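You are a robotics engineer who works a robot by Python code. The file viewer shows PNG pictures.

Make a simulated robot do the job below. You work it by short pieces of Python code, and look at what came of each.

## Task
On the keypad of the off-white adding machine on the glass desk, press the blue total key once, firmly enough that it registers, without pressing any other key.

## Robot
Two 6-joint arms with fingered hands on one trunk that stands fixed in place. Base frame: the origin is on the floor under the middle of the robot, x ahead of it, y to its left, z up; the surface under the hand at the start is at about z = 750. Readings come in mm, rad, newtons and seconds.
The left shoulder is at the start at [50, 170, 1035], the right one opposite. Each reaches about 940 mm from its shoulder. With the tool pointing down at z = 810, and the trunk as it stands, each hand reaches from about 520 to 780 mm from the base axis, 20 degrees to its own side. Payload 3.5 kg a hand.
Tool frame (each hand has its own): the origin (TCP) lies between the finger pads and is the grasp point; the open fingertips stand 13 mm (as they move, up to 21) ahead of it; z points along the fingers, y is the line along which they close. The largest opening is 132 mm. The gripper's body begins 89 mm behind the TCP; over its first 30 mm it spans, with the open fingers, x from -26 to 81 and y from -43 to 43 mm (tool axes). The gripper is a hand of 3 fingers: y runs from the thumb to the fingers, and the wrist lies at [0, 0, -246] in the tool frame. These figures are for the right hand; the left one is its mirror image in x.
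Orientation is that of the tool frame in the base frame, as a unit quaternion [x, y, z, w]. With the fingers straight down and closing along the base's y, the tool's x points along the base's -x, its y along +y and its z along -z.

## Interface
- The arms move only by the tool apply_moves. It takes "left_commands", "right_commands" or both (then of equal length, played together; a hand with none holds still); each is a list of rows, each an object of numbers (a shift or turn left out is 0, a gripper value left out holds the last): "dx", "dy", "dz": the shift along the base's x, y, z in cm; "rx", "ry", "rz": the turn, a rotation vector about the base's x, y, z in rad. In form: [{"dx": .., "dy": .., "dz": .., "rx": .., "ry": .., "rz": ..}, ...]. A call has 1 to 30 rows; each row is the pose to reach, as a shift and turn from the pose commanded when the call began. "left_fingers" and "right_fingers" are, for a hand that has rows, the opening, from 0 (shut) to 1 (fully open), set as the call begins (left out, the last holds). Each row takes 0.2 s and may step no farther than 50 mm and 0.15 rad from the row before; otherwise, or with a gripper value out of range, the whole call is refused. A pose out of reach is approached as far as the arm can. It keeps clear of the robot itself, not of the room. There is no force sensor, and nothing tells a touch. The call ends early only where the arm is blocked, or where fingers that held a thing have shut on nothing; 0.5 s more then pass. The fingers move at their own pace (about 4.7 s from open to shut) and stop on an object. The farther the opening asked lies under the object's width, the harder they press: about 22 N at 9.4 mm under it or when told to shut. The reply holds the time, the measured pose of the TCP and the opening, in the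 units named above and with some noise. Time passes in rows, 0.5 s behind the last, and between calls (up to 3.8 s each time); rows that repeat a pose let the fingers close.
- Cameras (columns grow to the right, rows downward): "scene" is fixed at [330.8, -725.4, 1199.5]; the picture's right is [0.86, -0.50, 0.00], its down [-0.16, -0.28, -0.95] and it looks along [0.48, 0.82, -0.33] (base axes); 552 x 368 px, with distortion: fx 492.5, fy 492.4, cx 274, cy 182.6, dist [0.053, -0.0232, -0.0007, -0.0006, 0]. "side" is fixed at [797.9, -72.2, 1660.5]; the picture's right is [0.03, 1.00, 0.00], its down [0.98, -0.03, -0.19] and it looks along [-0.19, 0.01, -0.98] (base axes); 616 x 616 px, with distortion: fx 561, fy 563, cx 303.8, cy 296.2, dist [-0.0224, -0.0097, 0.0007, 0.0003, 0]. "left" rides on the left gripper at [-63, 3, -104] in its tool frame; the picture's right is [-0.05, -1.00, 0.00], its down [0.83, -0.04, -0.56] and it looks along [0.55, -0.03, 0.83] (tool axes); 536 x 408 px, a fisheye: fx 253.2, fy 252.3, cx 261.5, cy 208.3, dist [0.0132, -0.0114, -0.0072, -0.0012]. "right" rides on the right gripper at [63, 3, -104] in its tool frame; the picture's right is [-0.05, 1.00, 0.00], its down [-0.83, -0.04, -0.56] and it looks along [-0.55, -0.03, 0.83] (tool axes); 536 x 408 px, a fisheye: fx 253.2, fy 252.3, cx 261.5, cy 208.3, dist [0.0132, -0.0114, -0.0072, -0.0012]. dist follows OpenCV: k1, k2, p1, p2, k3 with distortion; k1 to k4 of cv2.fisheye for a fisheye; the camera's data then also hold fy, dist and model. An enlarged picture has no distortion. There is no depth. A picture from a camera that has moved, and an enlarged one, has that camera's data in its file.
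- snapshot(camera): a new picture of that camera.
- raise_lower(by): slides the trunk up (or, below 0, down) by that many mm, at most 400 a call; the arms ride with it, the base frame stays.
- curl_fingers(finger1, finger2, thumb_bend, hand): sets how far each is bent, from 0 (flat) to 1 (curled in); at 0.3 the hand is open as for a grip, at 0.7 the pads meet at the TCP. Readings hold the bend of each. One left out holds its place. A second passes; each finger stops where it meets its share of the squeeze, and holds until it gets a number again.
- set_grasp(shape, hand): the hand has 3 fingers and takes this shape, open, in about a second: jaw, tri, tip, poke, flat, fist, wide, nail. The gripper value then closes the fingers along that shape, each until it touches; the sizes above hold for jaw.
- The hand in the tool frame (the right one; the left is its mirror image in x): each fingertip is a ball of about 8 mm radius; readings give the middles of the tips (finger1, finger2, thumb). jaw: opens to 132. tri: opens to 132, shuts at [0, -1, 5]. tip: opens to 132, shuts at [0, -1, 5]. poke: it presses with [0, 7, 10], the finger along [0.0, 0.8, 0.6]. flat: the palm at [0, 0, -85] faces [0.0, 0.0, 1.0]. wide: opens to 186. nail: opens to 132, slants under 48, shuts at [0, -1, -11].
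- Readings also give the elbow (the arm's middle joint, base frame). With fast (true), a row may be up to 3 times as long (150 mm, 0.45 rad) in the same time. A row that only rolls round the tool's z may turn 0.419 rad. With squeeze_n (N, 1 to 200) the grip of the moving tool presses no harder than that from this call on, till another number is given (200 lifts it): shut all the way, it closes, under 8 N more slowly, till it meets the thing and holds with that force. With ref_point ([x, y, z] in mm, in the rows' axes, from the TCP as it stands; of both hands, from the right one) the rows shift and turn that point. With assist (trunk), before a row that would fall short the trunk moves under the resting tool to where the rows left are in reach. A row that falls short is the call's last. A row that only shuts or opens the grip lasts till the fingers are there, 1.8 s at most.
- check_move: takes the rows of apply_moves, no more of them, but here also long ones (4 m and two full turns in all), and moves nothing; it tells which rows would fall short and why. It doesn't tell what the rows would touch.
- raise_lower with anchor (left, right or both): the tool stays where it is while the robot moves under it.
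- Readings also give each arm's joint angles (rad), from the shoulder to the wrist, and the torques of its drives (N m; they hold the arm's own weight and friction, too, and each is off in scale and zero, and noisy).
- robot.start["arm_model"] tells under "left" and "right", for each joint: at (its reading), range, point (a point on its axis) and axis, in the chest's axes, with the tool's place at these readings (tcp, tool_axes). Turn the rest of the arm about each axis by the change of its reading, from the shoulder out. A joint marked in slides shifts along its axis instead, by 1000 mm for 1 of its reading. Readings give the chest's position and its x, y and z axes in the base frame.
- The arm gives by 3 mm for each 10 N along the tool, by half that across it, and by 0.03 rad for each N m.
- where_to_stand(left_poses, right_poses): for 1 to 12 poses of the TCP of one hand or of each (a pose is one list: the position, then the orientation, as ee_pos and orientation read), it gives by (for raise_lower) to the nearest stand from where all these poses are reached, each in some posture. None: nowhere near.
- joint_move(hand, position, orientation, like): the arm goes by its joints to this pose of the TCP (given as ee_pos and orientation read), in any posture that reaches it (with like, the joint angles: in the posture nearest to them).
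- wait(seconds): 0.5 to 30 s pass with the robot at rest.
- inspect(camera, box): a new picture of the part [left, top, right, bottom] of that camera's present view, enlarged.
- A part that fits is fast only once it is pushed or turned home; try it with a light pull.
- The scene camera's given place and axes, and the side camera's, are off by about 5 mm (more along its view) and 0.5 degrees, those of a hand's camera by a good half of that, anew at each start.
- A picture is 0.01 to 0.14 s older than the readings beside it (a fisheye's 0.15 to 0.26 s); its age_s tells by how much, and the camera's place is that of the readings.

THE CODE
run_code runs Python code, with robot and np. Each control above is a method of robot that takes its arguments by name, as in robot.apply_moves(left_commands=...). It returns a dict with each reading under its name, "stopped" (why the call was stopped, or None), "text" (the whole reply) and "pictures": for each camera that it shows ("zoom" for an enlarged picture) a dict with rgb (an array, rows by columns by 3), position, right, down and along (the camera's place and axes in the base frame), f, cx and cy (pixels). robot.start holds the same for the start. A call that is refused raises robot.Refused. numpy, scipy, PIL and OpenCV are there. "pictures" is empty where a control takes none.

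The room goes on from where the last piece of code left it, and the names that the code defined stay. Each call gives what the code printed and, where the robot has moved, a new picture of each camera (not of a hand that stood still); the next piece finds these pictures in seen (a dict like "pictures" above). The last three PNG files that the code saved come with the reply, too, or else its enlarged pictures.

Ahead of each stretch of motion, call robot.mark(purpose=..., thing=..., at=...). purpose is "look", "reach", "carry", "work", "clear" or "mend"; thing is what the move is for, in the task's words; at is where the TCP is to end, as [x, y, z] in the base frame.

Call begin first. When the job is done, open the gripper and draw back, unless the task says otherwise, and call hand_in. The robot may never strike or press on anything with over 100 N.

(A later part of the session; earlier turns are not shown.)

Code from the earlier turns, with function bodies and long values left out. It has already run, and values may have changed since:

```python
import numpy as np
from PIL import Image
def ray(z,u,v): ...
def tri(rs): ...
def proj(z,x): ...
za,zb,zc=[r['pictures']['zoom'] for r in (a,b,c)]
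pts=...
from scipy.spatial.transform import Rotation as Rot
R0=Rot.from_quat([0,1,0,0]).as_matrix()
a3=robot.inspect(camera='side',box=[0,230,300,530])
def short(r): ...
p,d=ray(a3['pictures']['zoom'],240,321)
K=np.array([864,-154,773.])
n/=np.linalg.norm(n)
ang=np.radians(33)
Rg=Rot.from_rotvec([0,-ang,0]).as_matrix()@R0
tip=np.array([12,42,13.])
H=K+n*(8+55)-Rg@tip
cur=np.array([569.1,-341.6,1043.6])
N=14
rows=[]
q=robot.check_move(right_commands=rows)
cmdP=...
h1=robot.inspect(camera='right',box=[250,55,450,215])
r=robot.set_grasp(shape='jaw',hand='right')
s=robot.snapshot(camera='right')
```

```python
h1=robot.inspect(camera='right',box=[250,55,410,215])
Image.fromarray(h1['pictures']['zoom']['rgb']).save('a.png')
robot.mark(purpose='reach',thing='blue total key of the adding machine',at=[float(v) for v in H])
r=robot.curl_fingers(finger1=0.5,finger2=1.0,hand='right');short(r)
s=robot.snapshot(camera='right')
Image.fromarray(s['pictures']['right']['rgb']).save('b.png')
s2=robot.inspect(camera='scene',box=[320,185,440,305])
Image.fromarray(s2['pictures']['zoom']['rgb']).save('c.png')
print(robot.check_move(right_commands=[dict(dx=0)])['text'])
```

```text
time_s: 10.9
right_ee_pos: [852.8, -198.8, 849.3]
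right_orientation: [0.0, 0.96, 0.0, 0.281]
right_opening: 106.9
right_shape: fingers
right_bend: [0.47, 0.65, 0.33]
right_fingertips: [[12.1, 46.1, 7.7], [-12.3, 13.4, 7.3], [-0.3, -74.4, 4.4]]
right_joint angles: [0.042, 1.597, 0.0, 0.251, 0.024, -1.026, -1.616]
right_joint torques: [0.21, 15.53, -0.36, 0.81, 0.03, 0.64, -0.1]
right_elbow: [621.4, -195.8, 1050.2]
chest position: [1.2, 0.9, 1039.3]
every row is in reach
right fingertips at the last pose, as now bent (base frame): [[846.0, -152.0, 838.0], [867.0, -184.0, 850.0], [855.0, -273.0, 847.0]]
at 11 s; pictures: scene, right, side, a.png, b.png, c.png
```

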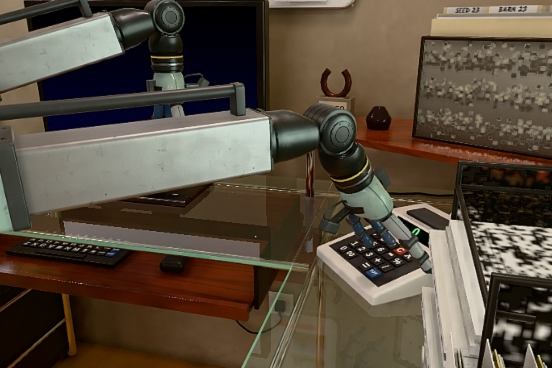

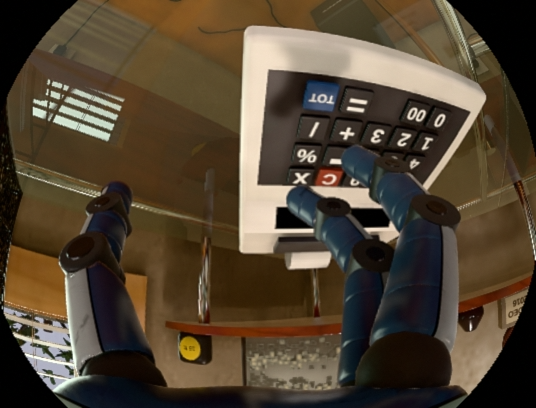

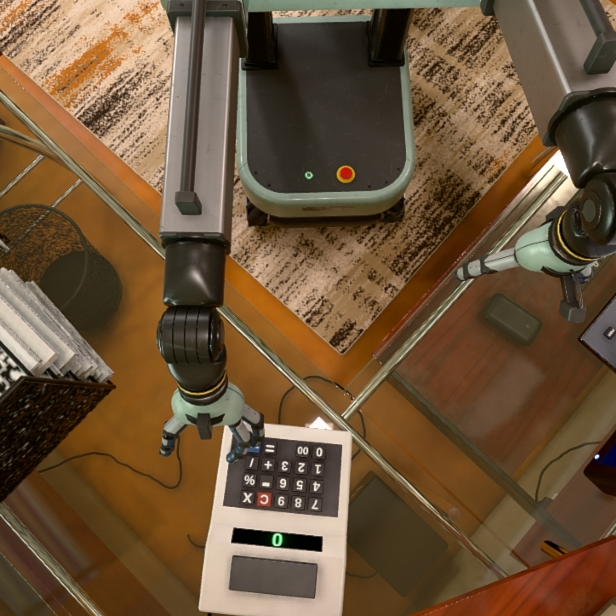

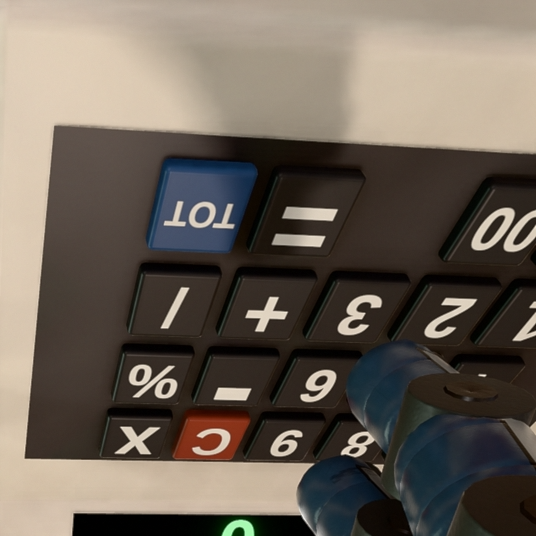

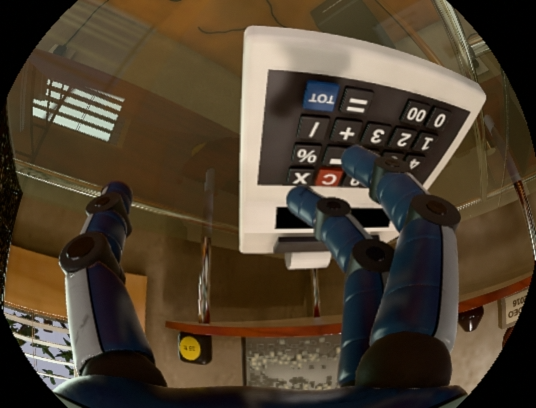

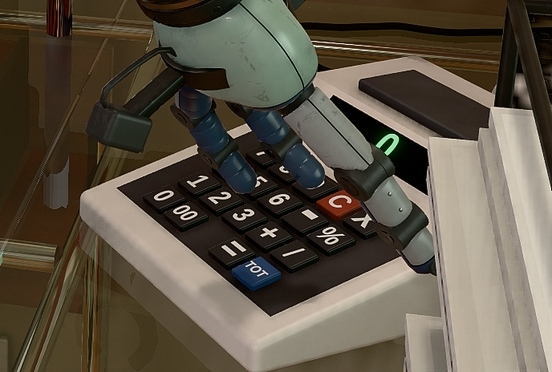

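```python
from scipy.optimize import least_squares
zh=h1['pictures']['zoom']
hp={'TOT':(199,215),'=':(303,227),'/':(174,307),'+':(266,314),'%':(152,381),'X':(137,440),'C':(210,441),'c1':(55,125),'c2':(25,458),'00':(507,229)}
obs=[]  # (camera id, picture, point, pixel)
for k,v in pts.items():
    for cid,z,p in zip((0,1,2),(za,zb,zc),v):
        if p: obs.append((cid,z,k,p))
for k,p in hp.items(): obs.append((2,zh,k,p))
obs+= [(0,za,'TOTc',(188,176)),(1,zb,'TOTc',(244,236)),(2,zc,'TOTc',(231,142)),(2,zh,'TOTc',(198,208))]
obs=[o for o in obs if o[2]!='TOT']
known=[]
def cproj(z,e,x):
    M=np.array([z['right'],z['down'],z['along']])
    d=Rot.from_rotvec(e[3:]).apply(M@(x-z['position'])-e[:3])
    return np.array([z['cx']+z['f']*d[0]/d[2],z['cy']+z['f']*d[1]/d[2]]),d[2]
def BA(obs,known):
    names=sorted({o[2] for o in obs})
    X0=np.array([tri([ray(o[1],*o[3]) for o in obs if o[2]==k])[0] for k in names])
    sig=np.array([[4,4,7,.007,.007,.007]]*2+[[2,2,3.5,.004,.004,.004]])
    def f(v):
        E=v[:18].reshape(3,6)*sig;X=v[18:].reshape(-1,3);res=list(v[:18])
        for cid,z,k,p in obs:
            u,dd=cproj(z,E[cid],X[names.index(k)]);res+=list((u-p)*dd/z['f']/0.6)
        for cid,z,x,p,s in known:
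            u,dd=cproj(z,E[cid],x);res+=list((u-p)*dd/z['f']/s)
        return np.array(res)
    s=least_squares(f,np.r_[np.zeros(18),X0.ravel()])
    C=np.linalg.inv(s.jac.T@s.jac);sd=np.sqrt(np.diag(C))[18:].reshape(-1,3)
    X=s.x[18:].reshape(-1,3)
    print('rms',np.sqrt(np.mean(s.fun**2)));print(s.x[:18].reshape(3,6))
    for k,x,d in zip(names,X,sd):print(k,x,d)
    return dict(zip(names,X)),s.x[:18].reshape(3,6)*sig
X,E=BA(obs,known)
Q=np.array([X[k] for k in ('TOTc','=','/','+','%','X','C','00','0','7')])
nn=np.linalg.svd(Q-Q.mean(0))[2][2];nn*=np.sign(nn[2]);print(nn*100,[(X[k]-Q.mean(0))@nn for k in ('c1','c2','c3')])
```

```text
rms 0.5263725691238564
[[-0.5 -0.2  0.3 -0.4  0.6 -0.5]
 [-0.3 -0.3 -0.9 -0.6  0.6 -0. ]
 [ 0.4 -0.3  1.5 -0.5 -1.4  1.4]]
% [ 905.3 -162.5  790.9] [2.5 2.  2.1]
+ [ 884.4 -134.6  785.9] [2.4 2.  2.1]
/ [ 880.8 -159.5  785.7] [2.4 2.  2.1]
0 [868.9 -57.1 780. ] [2.5 2.2 2.3]
00 [866.1 -81.8 779.6] [2.4 2.1 2.2]
7 [941.7 -66.3 796. ] [2.6 2.2 2.3]
= [ 860.9 -131.7  780.5] [2.4 2.  2.2]
C [ 932.6 -140.9  796.1] [2.5 2.  2.1]
TOTc [ 856.8 -156.6  778.9] [2.4 2.  2.2]
X [ 929.8 -165.1  796.6] [2.5 2.  2.1]
c1 [ 838.9 -189.4  772.5] [2.3 2.  2.2]
c2 [ 938.8 -201.2  796.4] [2.5 1.9 2.1]
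c3 [859.6 -21.2 773. ] [2.5 2.3 2.4]
disp [ 985.4 -121.9  812.2] [2.7 2.  2.1]
[-21.7   2.8  97.6] [np.float64(-4.1968168316474035), np.float64(-2.98651836969451), np.float64(-3.5254767501238495)]
at 11 s; pictures: none, as the robot has not moved
```

```python
def go(D,N,purpose,thing='blue total key of the adding machine',extra=[],**kw):
    global cmdP
    D=np.array(D,float);rows=[]
    for i in range(1,N+1):
        t=i/N;s=t*t*(3-2*t)
        rows.append(dict(dx=D[0]*s/10,dy=D[1]*s/10,dz=D[2]*s/10))
    robot.mark(purpose=purpose,thing=thing,at=[float(v) for v in cmdP+D])
    r=robot.apply_moves(right_commands=rows+extra,**kw);cmdP=cmdP+D;short(r);print(r['stopped']);return r
r=go([5,-1,-30],4,'reach')
h2=robot.inspect(camera='right',box=[270,70,410,210])
s2=robot.inspect(camera='scene',box=[335,225,415,295])
d2=robot.inspect(camera='side',box=[205,400,305,500])
for nme,q in zip('abc',(h2,s2,d2)):
    Image.fromarray(q['pictures']['zoom']['rgb']).save(nme+'.png')
def tipw(r,i=0): return np.array(r['right_ee_pos'])+Rot.from_quat(r['right_orientation']).apply(r['right_fingertips'][i])
T=tipw(r);print(T)
for cid,q in zip((2,1,0),(h2,s2,d2)):
    z=q['pictures']['zoom'];print(proj(z,T),cproj(z,E[cid],T)[0],8*z['f']/cproj(z,E[cid],T)[1],cproj(z,E[cid],X['TOTc'])[0])
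```

```text
time_s: 12.4
right_ee_pos: [857.4, -199.5, 820.9]
right_orientation: [0.0, 0.96, 0.0, 0.281]
right_opening: 101.4
right_shape: fingers
right_bend: [0.5, 0.87, 0.33]
right_fingertips: [[13.1, 40.9, 4.2], [-11.7, -19.3, -18.2], [-0.3, -74.4, 4.4]]
right_joint angles: [0.042, 1.553, 0.0, 0.255, 0.024, -0.983, -1.618]
right_joint torques: [-0.37, 15.04, -0.22, -0.49, 0.02, 0.62, -0.13]
right_elbow: [627.1, -194.5, 1024.7]
right joints allow a turn about the tool's z of: [4.538, -1.396]
chest position: [1.2, 0.9, 1039.3]
None
[ 848.6 -158.6  810.3]
[222.7 395.5] [225.8 397. ] 53.4089361975172 [196.3 272. ]
[246.4 162. ] [258.5 175.1] 24.95570084629911 [267.7 253.1]
[254.4 239.4] [278.3 256.4] 33.44951765814558 [299.4 281.7]
at 12 s; pictures: scene, right, side, a.png, b.png, c.png
```

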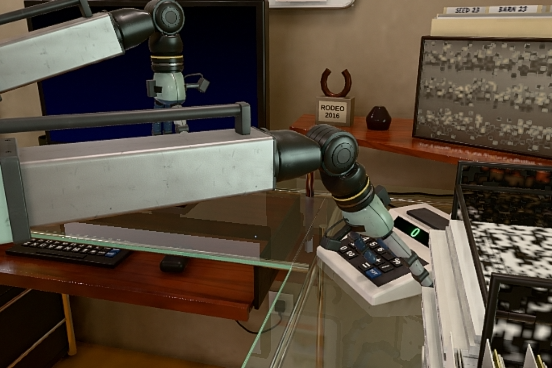

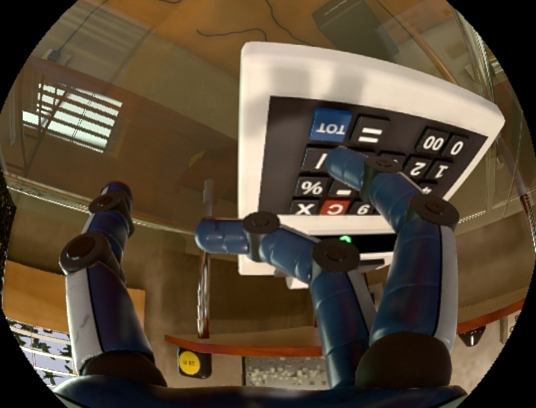

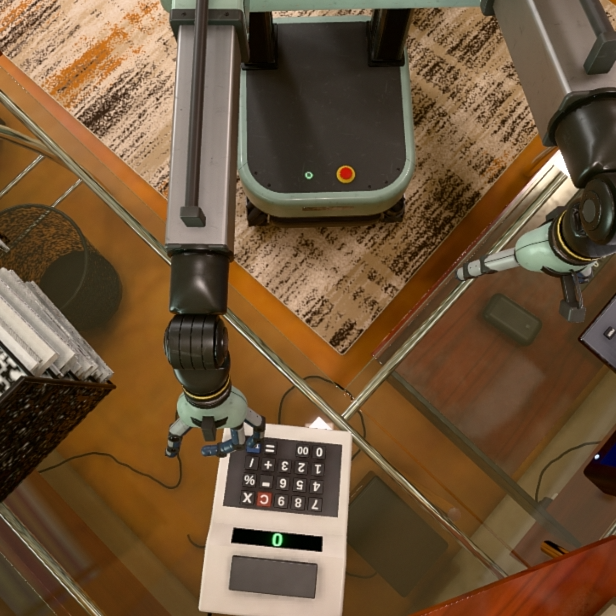

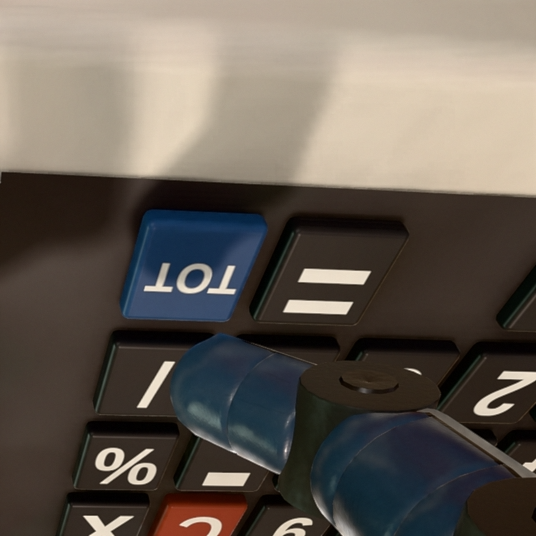

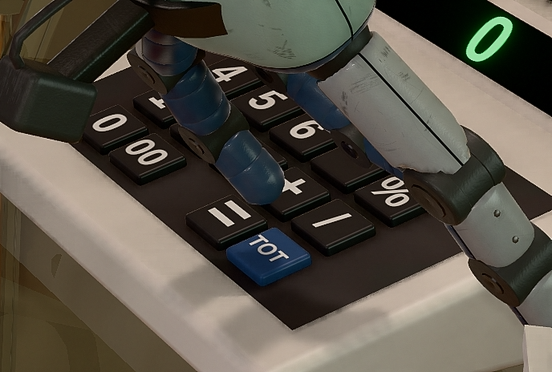

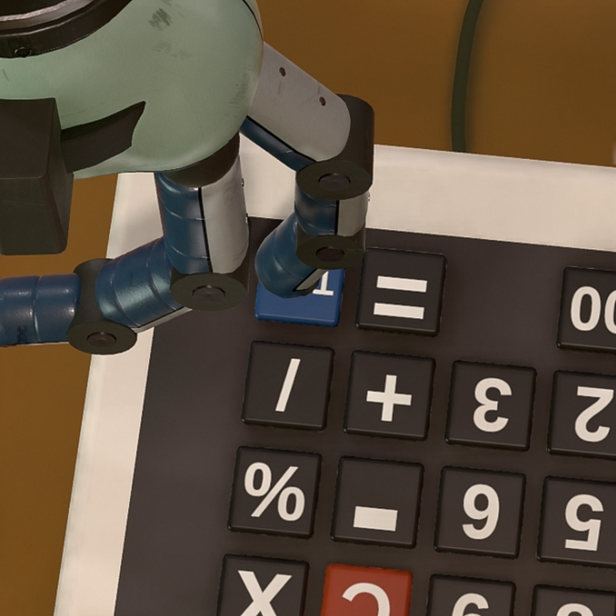

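```python
zh2,zs2,zd2=[q['pictures']['zoom'] for q in (h2,s2,d2)]
obs2=obs+[(2,zh2,'TOTc',(192,268)),(2,zh2,'=',(327,291)),(2,zh2,'%',(126,466)),(2,zh2,'c1',(1,172)),
 (1,zs2,'TOTc',(268,253)),(1,zs2,'=',(227,213)),(1,zs2,'/',(332,221)),(1,zs2,'c1',(293,330)),
 (0,zd2,'=',(400,297)),(0,zd2,'/',(287,385)),(0,zd2,'+',(388,398)),(0,zd2,'%',(275,492)),
 (2,zh2,'tip',(222,388)),(1,zs2,'tip',(262,180)),(0,zd2,'tip',(287,265))]
X,E=BA(obs2,[])
print(T,X['tip']-T)
Q=np.array([X[k] for k in ('TOTc','=','/','+','%','X','C','00','0','7')])
nn=np.linalg.svd(Q-Q.mean(0))[2][2];nn*=np.sign(nn[2]);print(nn*100)
for t in (T,X['tip']):
    D=X['TOTc']+8*nn-t;print(D,D@nn,D-(D@nn)*nn)
```

```text
rms 0.5395405393143518
[[-0.6 -0.2  0.2 -0.6  0.7 -0.2]
 [-0.4 -0.2 -1.  -0.6  0.6  0.2]
 [ 0.4 -0.4  1.4 -0.4 -0.9  2. ]]
% [ 904.7 -163.   791.1] [2.4 1.9 2. ]
+ [ 883.9 -135.2  786. ] [2.4 2.  2. ]
/ [ 880.4 -160.   785.7] [2.3 1.9 2. ]
0 [868.2 -57.8 780. ] [2.4 2.2 2.2]
00 [865.4 -82.5 779.7] [2.4 2.1 2.1]
7 [941.1 -66.9 796. ] [2.6 2.1 2.2]
= [ 860.4 -132.4  780.7] [2.3 2.  2. ]
C [ 932.  -141.3  796.2] [2.5 2.  2. ]
TOTc [ 856.3 -157.2  778.9] [2.3 2.  2. ]
X [ 929.3 -165.5  796.7] [2.5 1.9 2. ]
c1 [ 838.5 -190.2  772.8] [2.3 1.9 2.1]
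c2 [ 938.4 -201.6  796.6] [2.5 1.9 2. ]
c3 [858.9 -22.  773. ] [2.4 2.3 2.3]
disp [ 984.8 -122.3  812.3] [2.6 2.  2. ]
tip [ 850.6 -157.9  807.2] [2.3 1.9 2. ]
[ 848.6 -158.6  810.3] [ 2.   0.7 -3.1]
[-21.8   2.8  97.6]
[  5.9   1.6 -23.6] -24.287527173425698 [0.6 2.3 0.1]
[  3.9   0.9 -20.5] -20.846052212524643 [-0.7  1.5 -0.2]
at 12 s; pictures: none, as the robot has not moved
```

```python
lat=np.array([0,2.3,0]);rows=[]
for d,l in ((8,.6),(16,1),(22,1),(26,1),(29,1)):
    D=-d*nn+l*lat;rows.append(dict(dx=D[0]/10,dy=D[1]/10,dz=D[2]/10))
robot.mark(purpose='work',thing='blue total key of the adding machine',at=[float(v) for v in cmdP+D])
r=robot.apply_moves(right_commands=rows);cmdP=cmdP+D;short(r);print(r['stopped'],cmdP)
T2=tipw(r);print(T2,(T2-T)@nn)
def look():
    h=robot.inspect(camera='right',box=[260,100,440,280])
    s=robot.inspect(camera='scene',box=[345,220,435,295])
    d=robot.inspect(camera='side',box=[205,415,345,555])
    for nme,q in zip('abc',(h,s,d)):
        Image.fromarray(q['pictures']['zoom']['rgb']).save(nme+'.png')
    return [q['pictures']['zoom'] for q in (h,s,d)]
L=look()
```

```text
time_s: 14.2
right_ee_pos: [860.9, -195.9, 798.8]
right_orientation: [0.003, 0.959, 0.006, 0.284]
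right_opening: 101.2
right_shape: fingers
right_bend: [0.5, 1.0, 0.3]
right_fingertips: [[11.3, 40.1, 6.2], [-11.3, -22.0, -44.2], [-0.3, -74.4, 4.4]]
right_joint angles: [0.044, 1.518, 0.0, 0.26, 0.044, -0.942, -1.625]
right_joint torques: [0.16, 5.96, -0.29, 1.75, -0.46, -0.27, -0.31]
right_elbow: [629.9, -198.5, 1003.9]
right joints allow a turn about the tool's z of: [4.538, -1.396]
chest position: [-0.7, -0.1, 1040.0]
None [ 863.9 -197.1  793.5]
[ 854.9 -155.6  788. ] -23.056313620544238
at 14 s; pictures: scene, right, side, a.png, b.png, c.png
```

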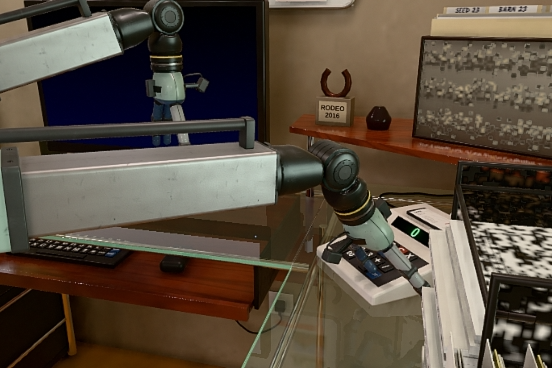

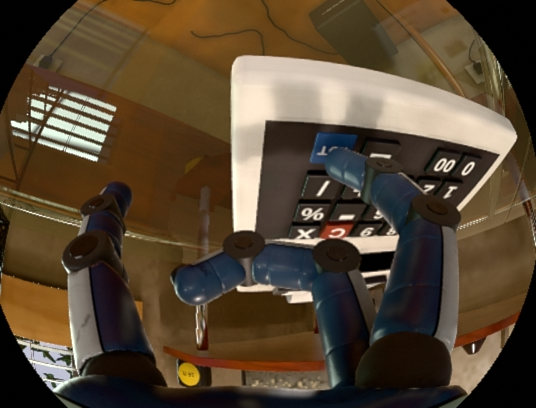

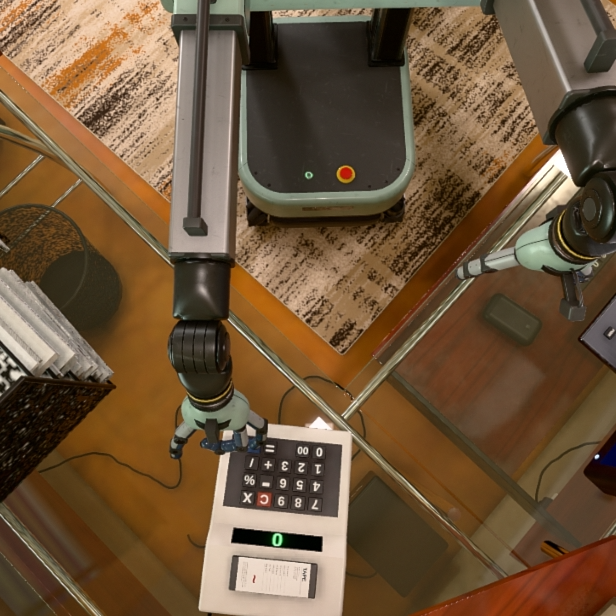

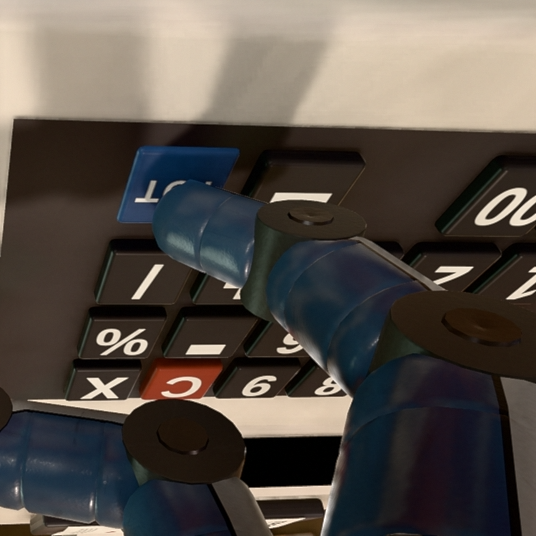

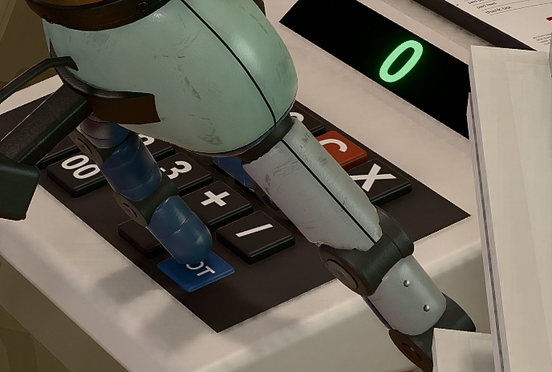

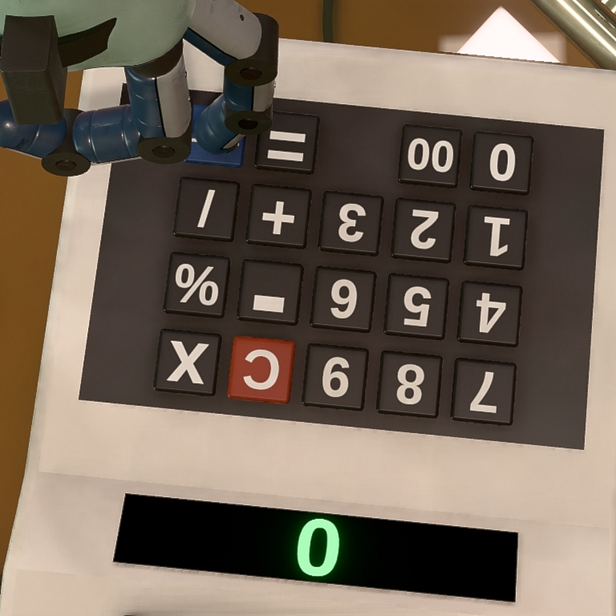

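```python
D1=45*nn;D2=np.array([-90,0,85.])
robot.mark(purpose='clear',thing='blue total key of the adding machine',at=[float(v) for v in cmdP+D1+D2])
r=robot.apply_moves(right_commands=[dict(zip(('dx','dy','dz'),D1*s/10)) for s in (0.25,0.6,1)]);cmdP=cmdP+D1
r=go(D2,7,'clear',right_fingers=1.0)
d=robot.inspect(camera='side',box=[175,410,380,615])
s=robot.inspect(camera='scene',box=[310,190,460,320])
for nme,q in zip('ab',(d,s)):
    Image.fromarray(q['pictures']['zoom']['rgb']).save(nme+'.png')
```

```text
time_s: 17.2
right_ee_pos: [765.1, -196.4, 920.7]
right_orientation: [0.001, 0.959, -0.001, 0.285]
right_opening: 131.4
right_shape: jaw
right_bend: [0.3, 0.3, 0.3]
right_fingertips: [[11.7, 74.1, 4.6], [-12.2, 73.8, 5.2], [-0.3, -74.4, 4.4]]
right_joint angles: [0.044, 1.721, 0.0, 0.168, 0.024, -1.141, -1.616]
right_joint torques: [-0.51, 13.5, -0.76, 3.18, 0.08, 0.51, -0.12]
right_elbow: [533.3, -194.1, 1110.1]
right joints allow a turn about the tool's z of: [4.538, -1.396]
chest position: [-0.4, -1.5, 1040.1]
None
at 17 s; pictures: scene, right, side, a.png, b.png
```

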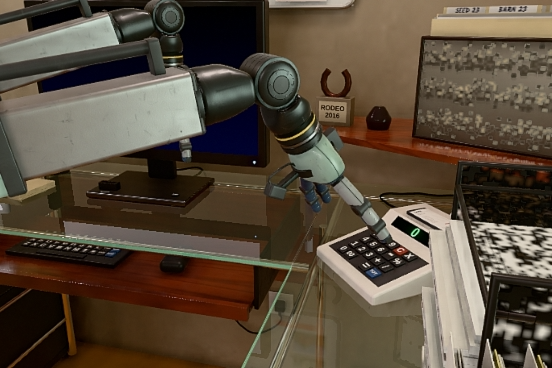

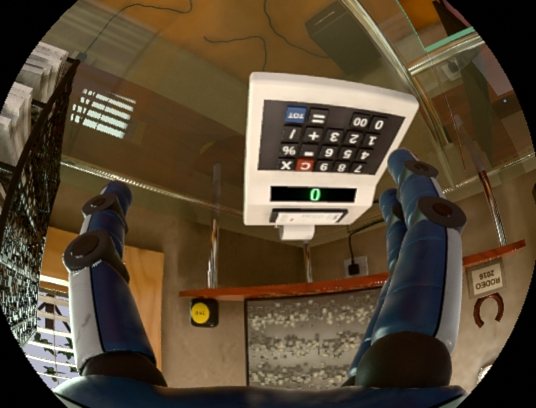

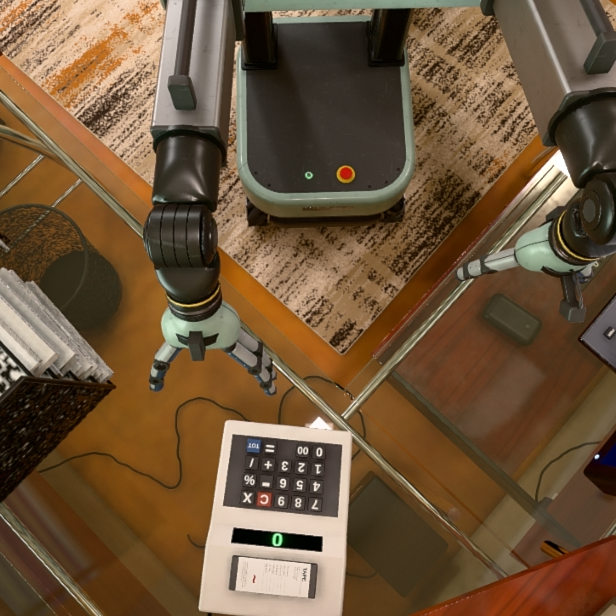

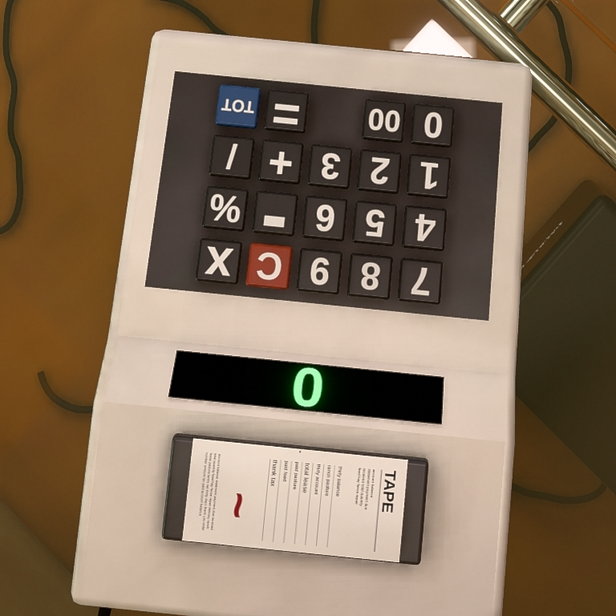

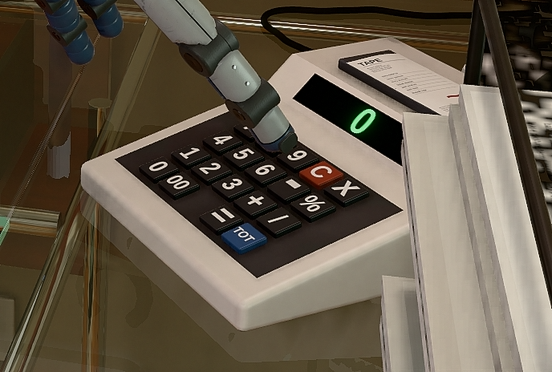

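Request:
hand_in()

```text
Handed in.
```

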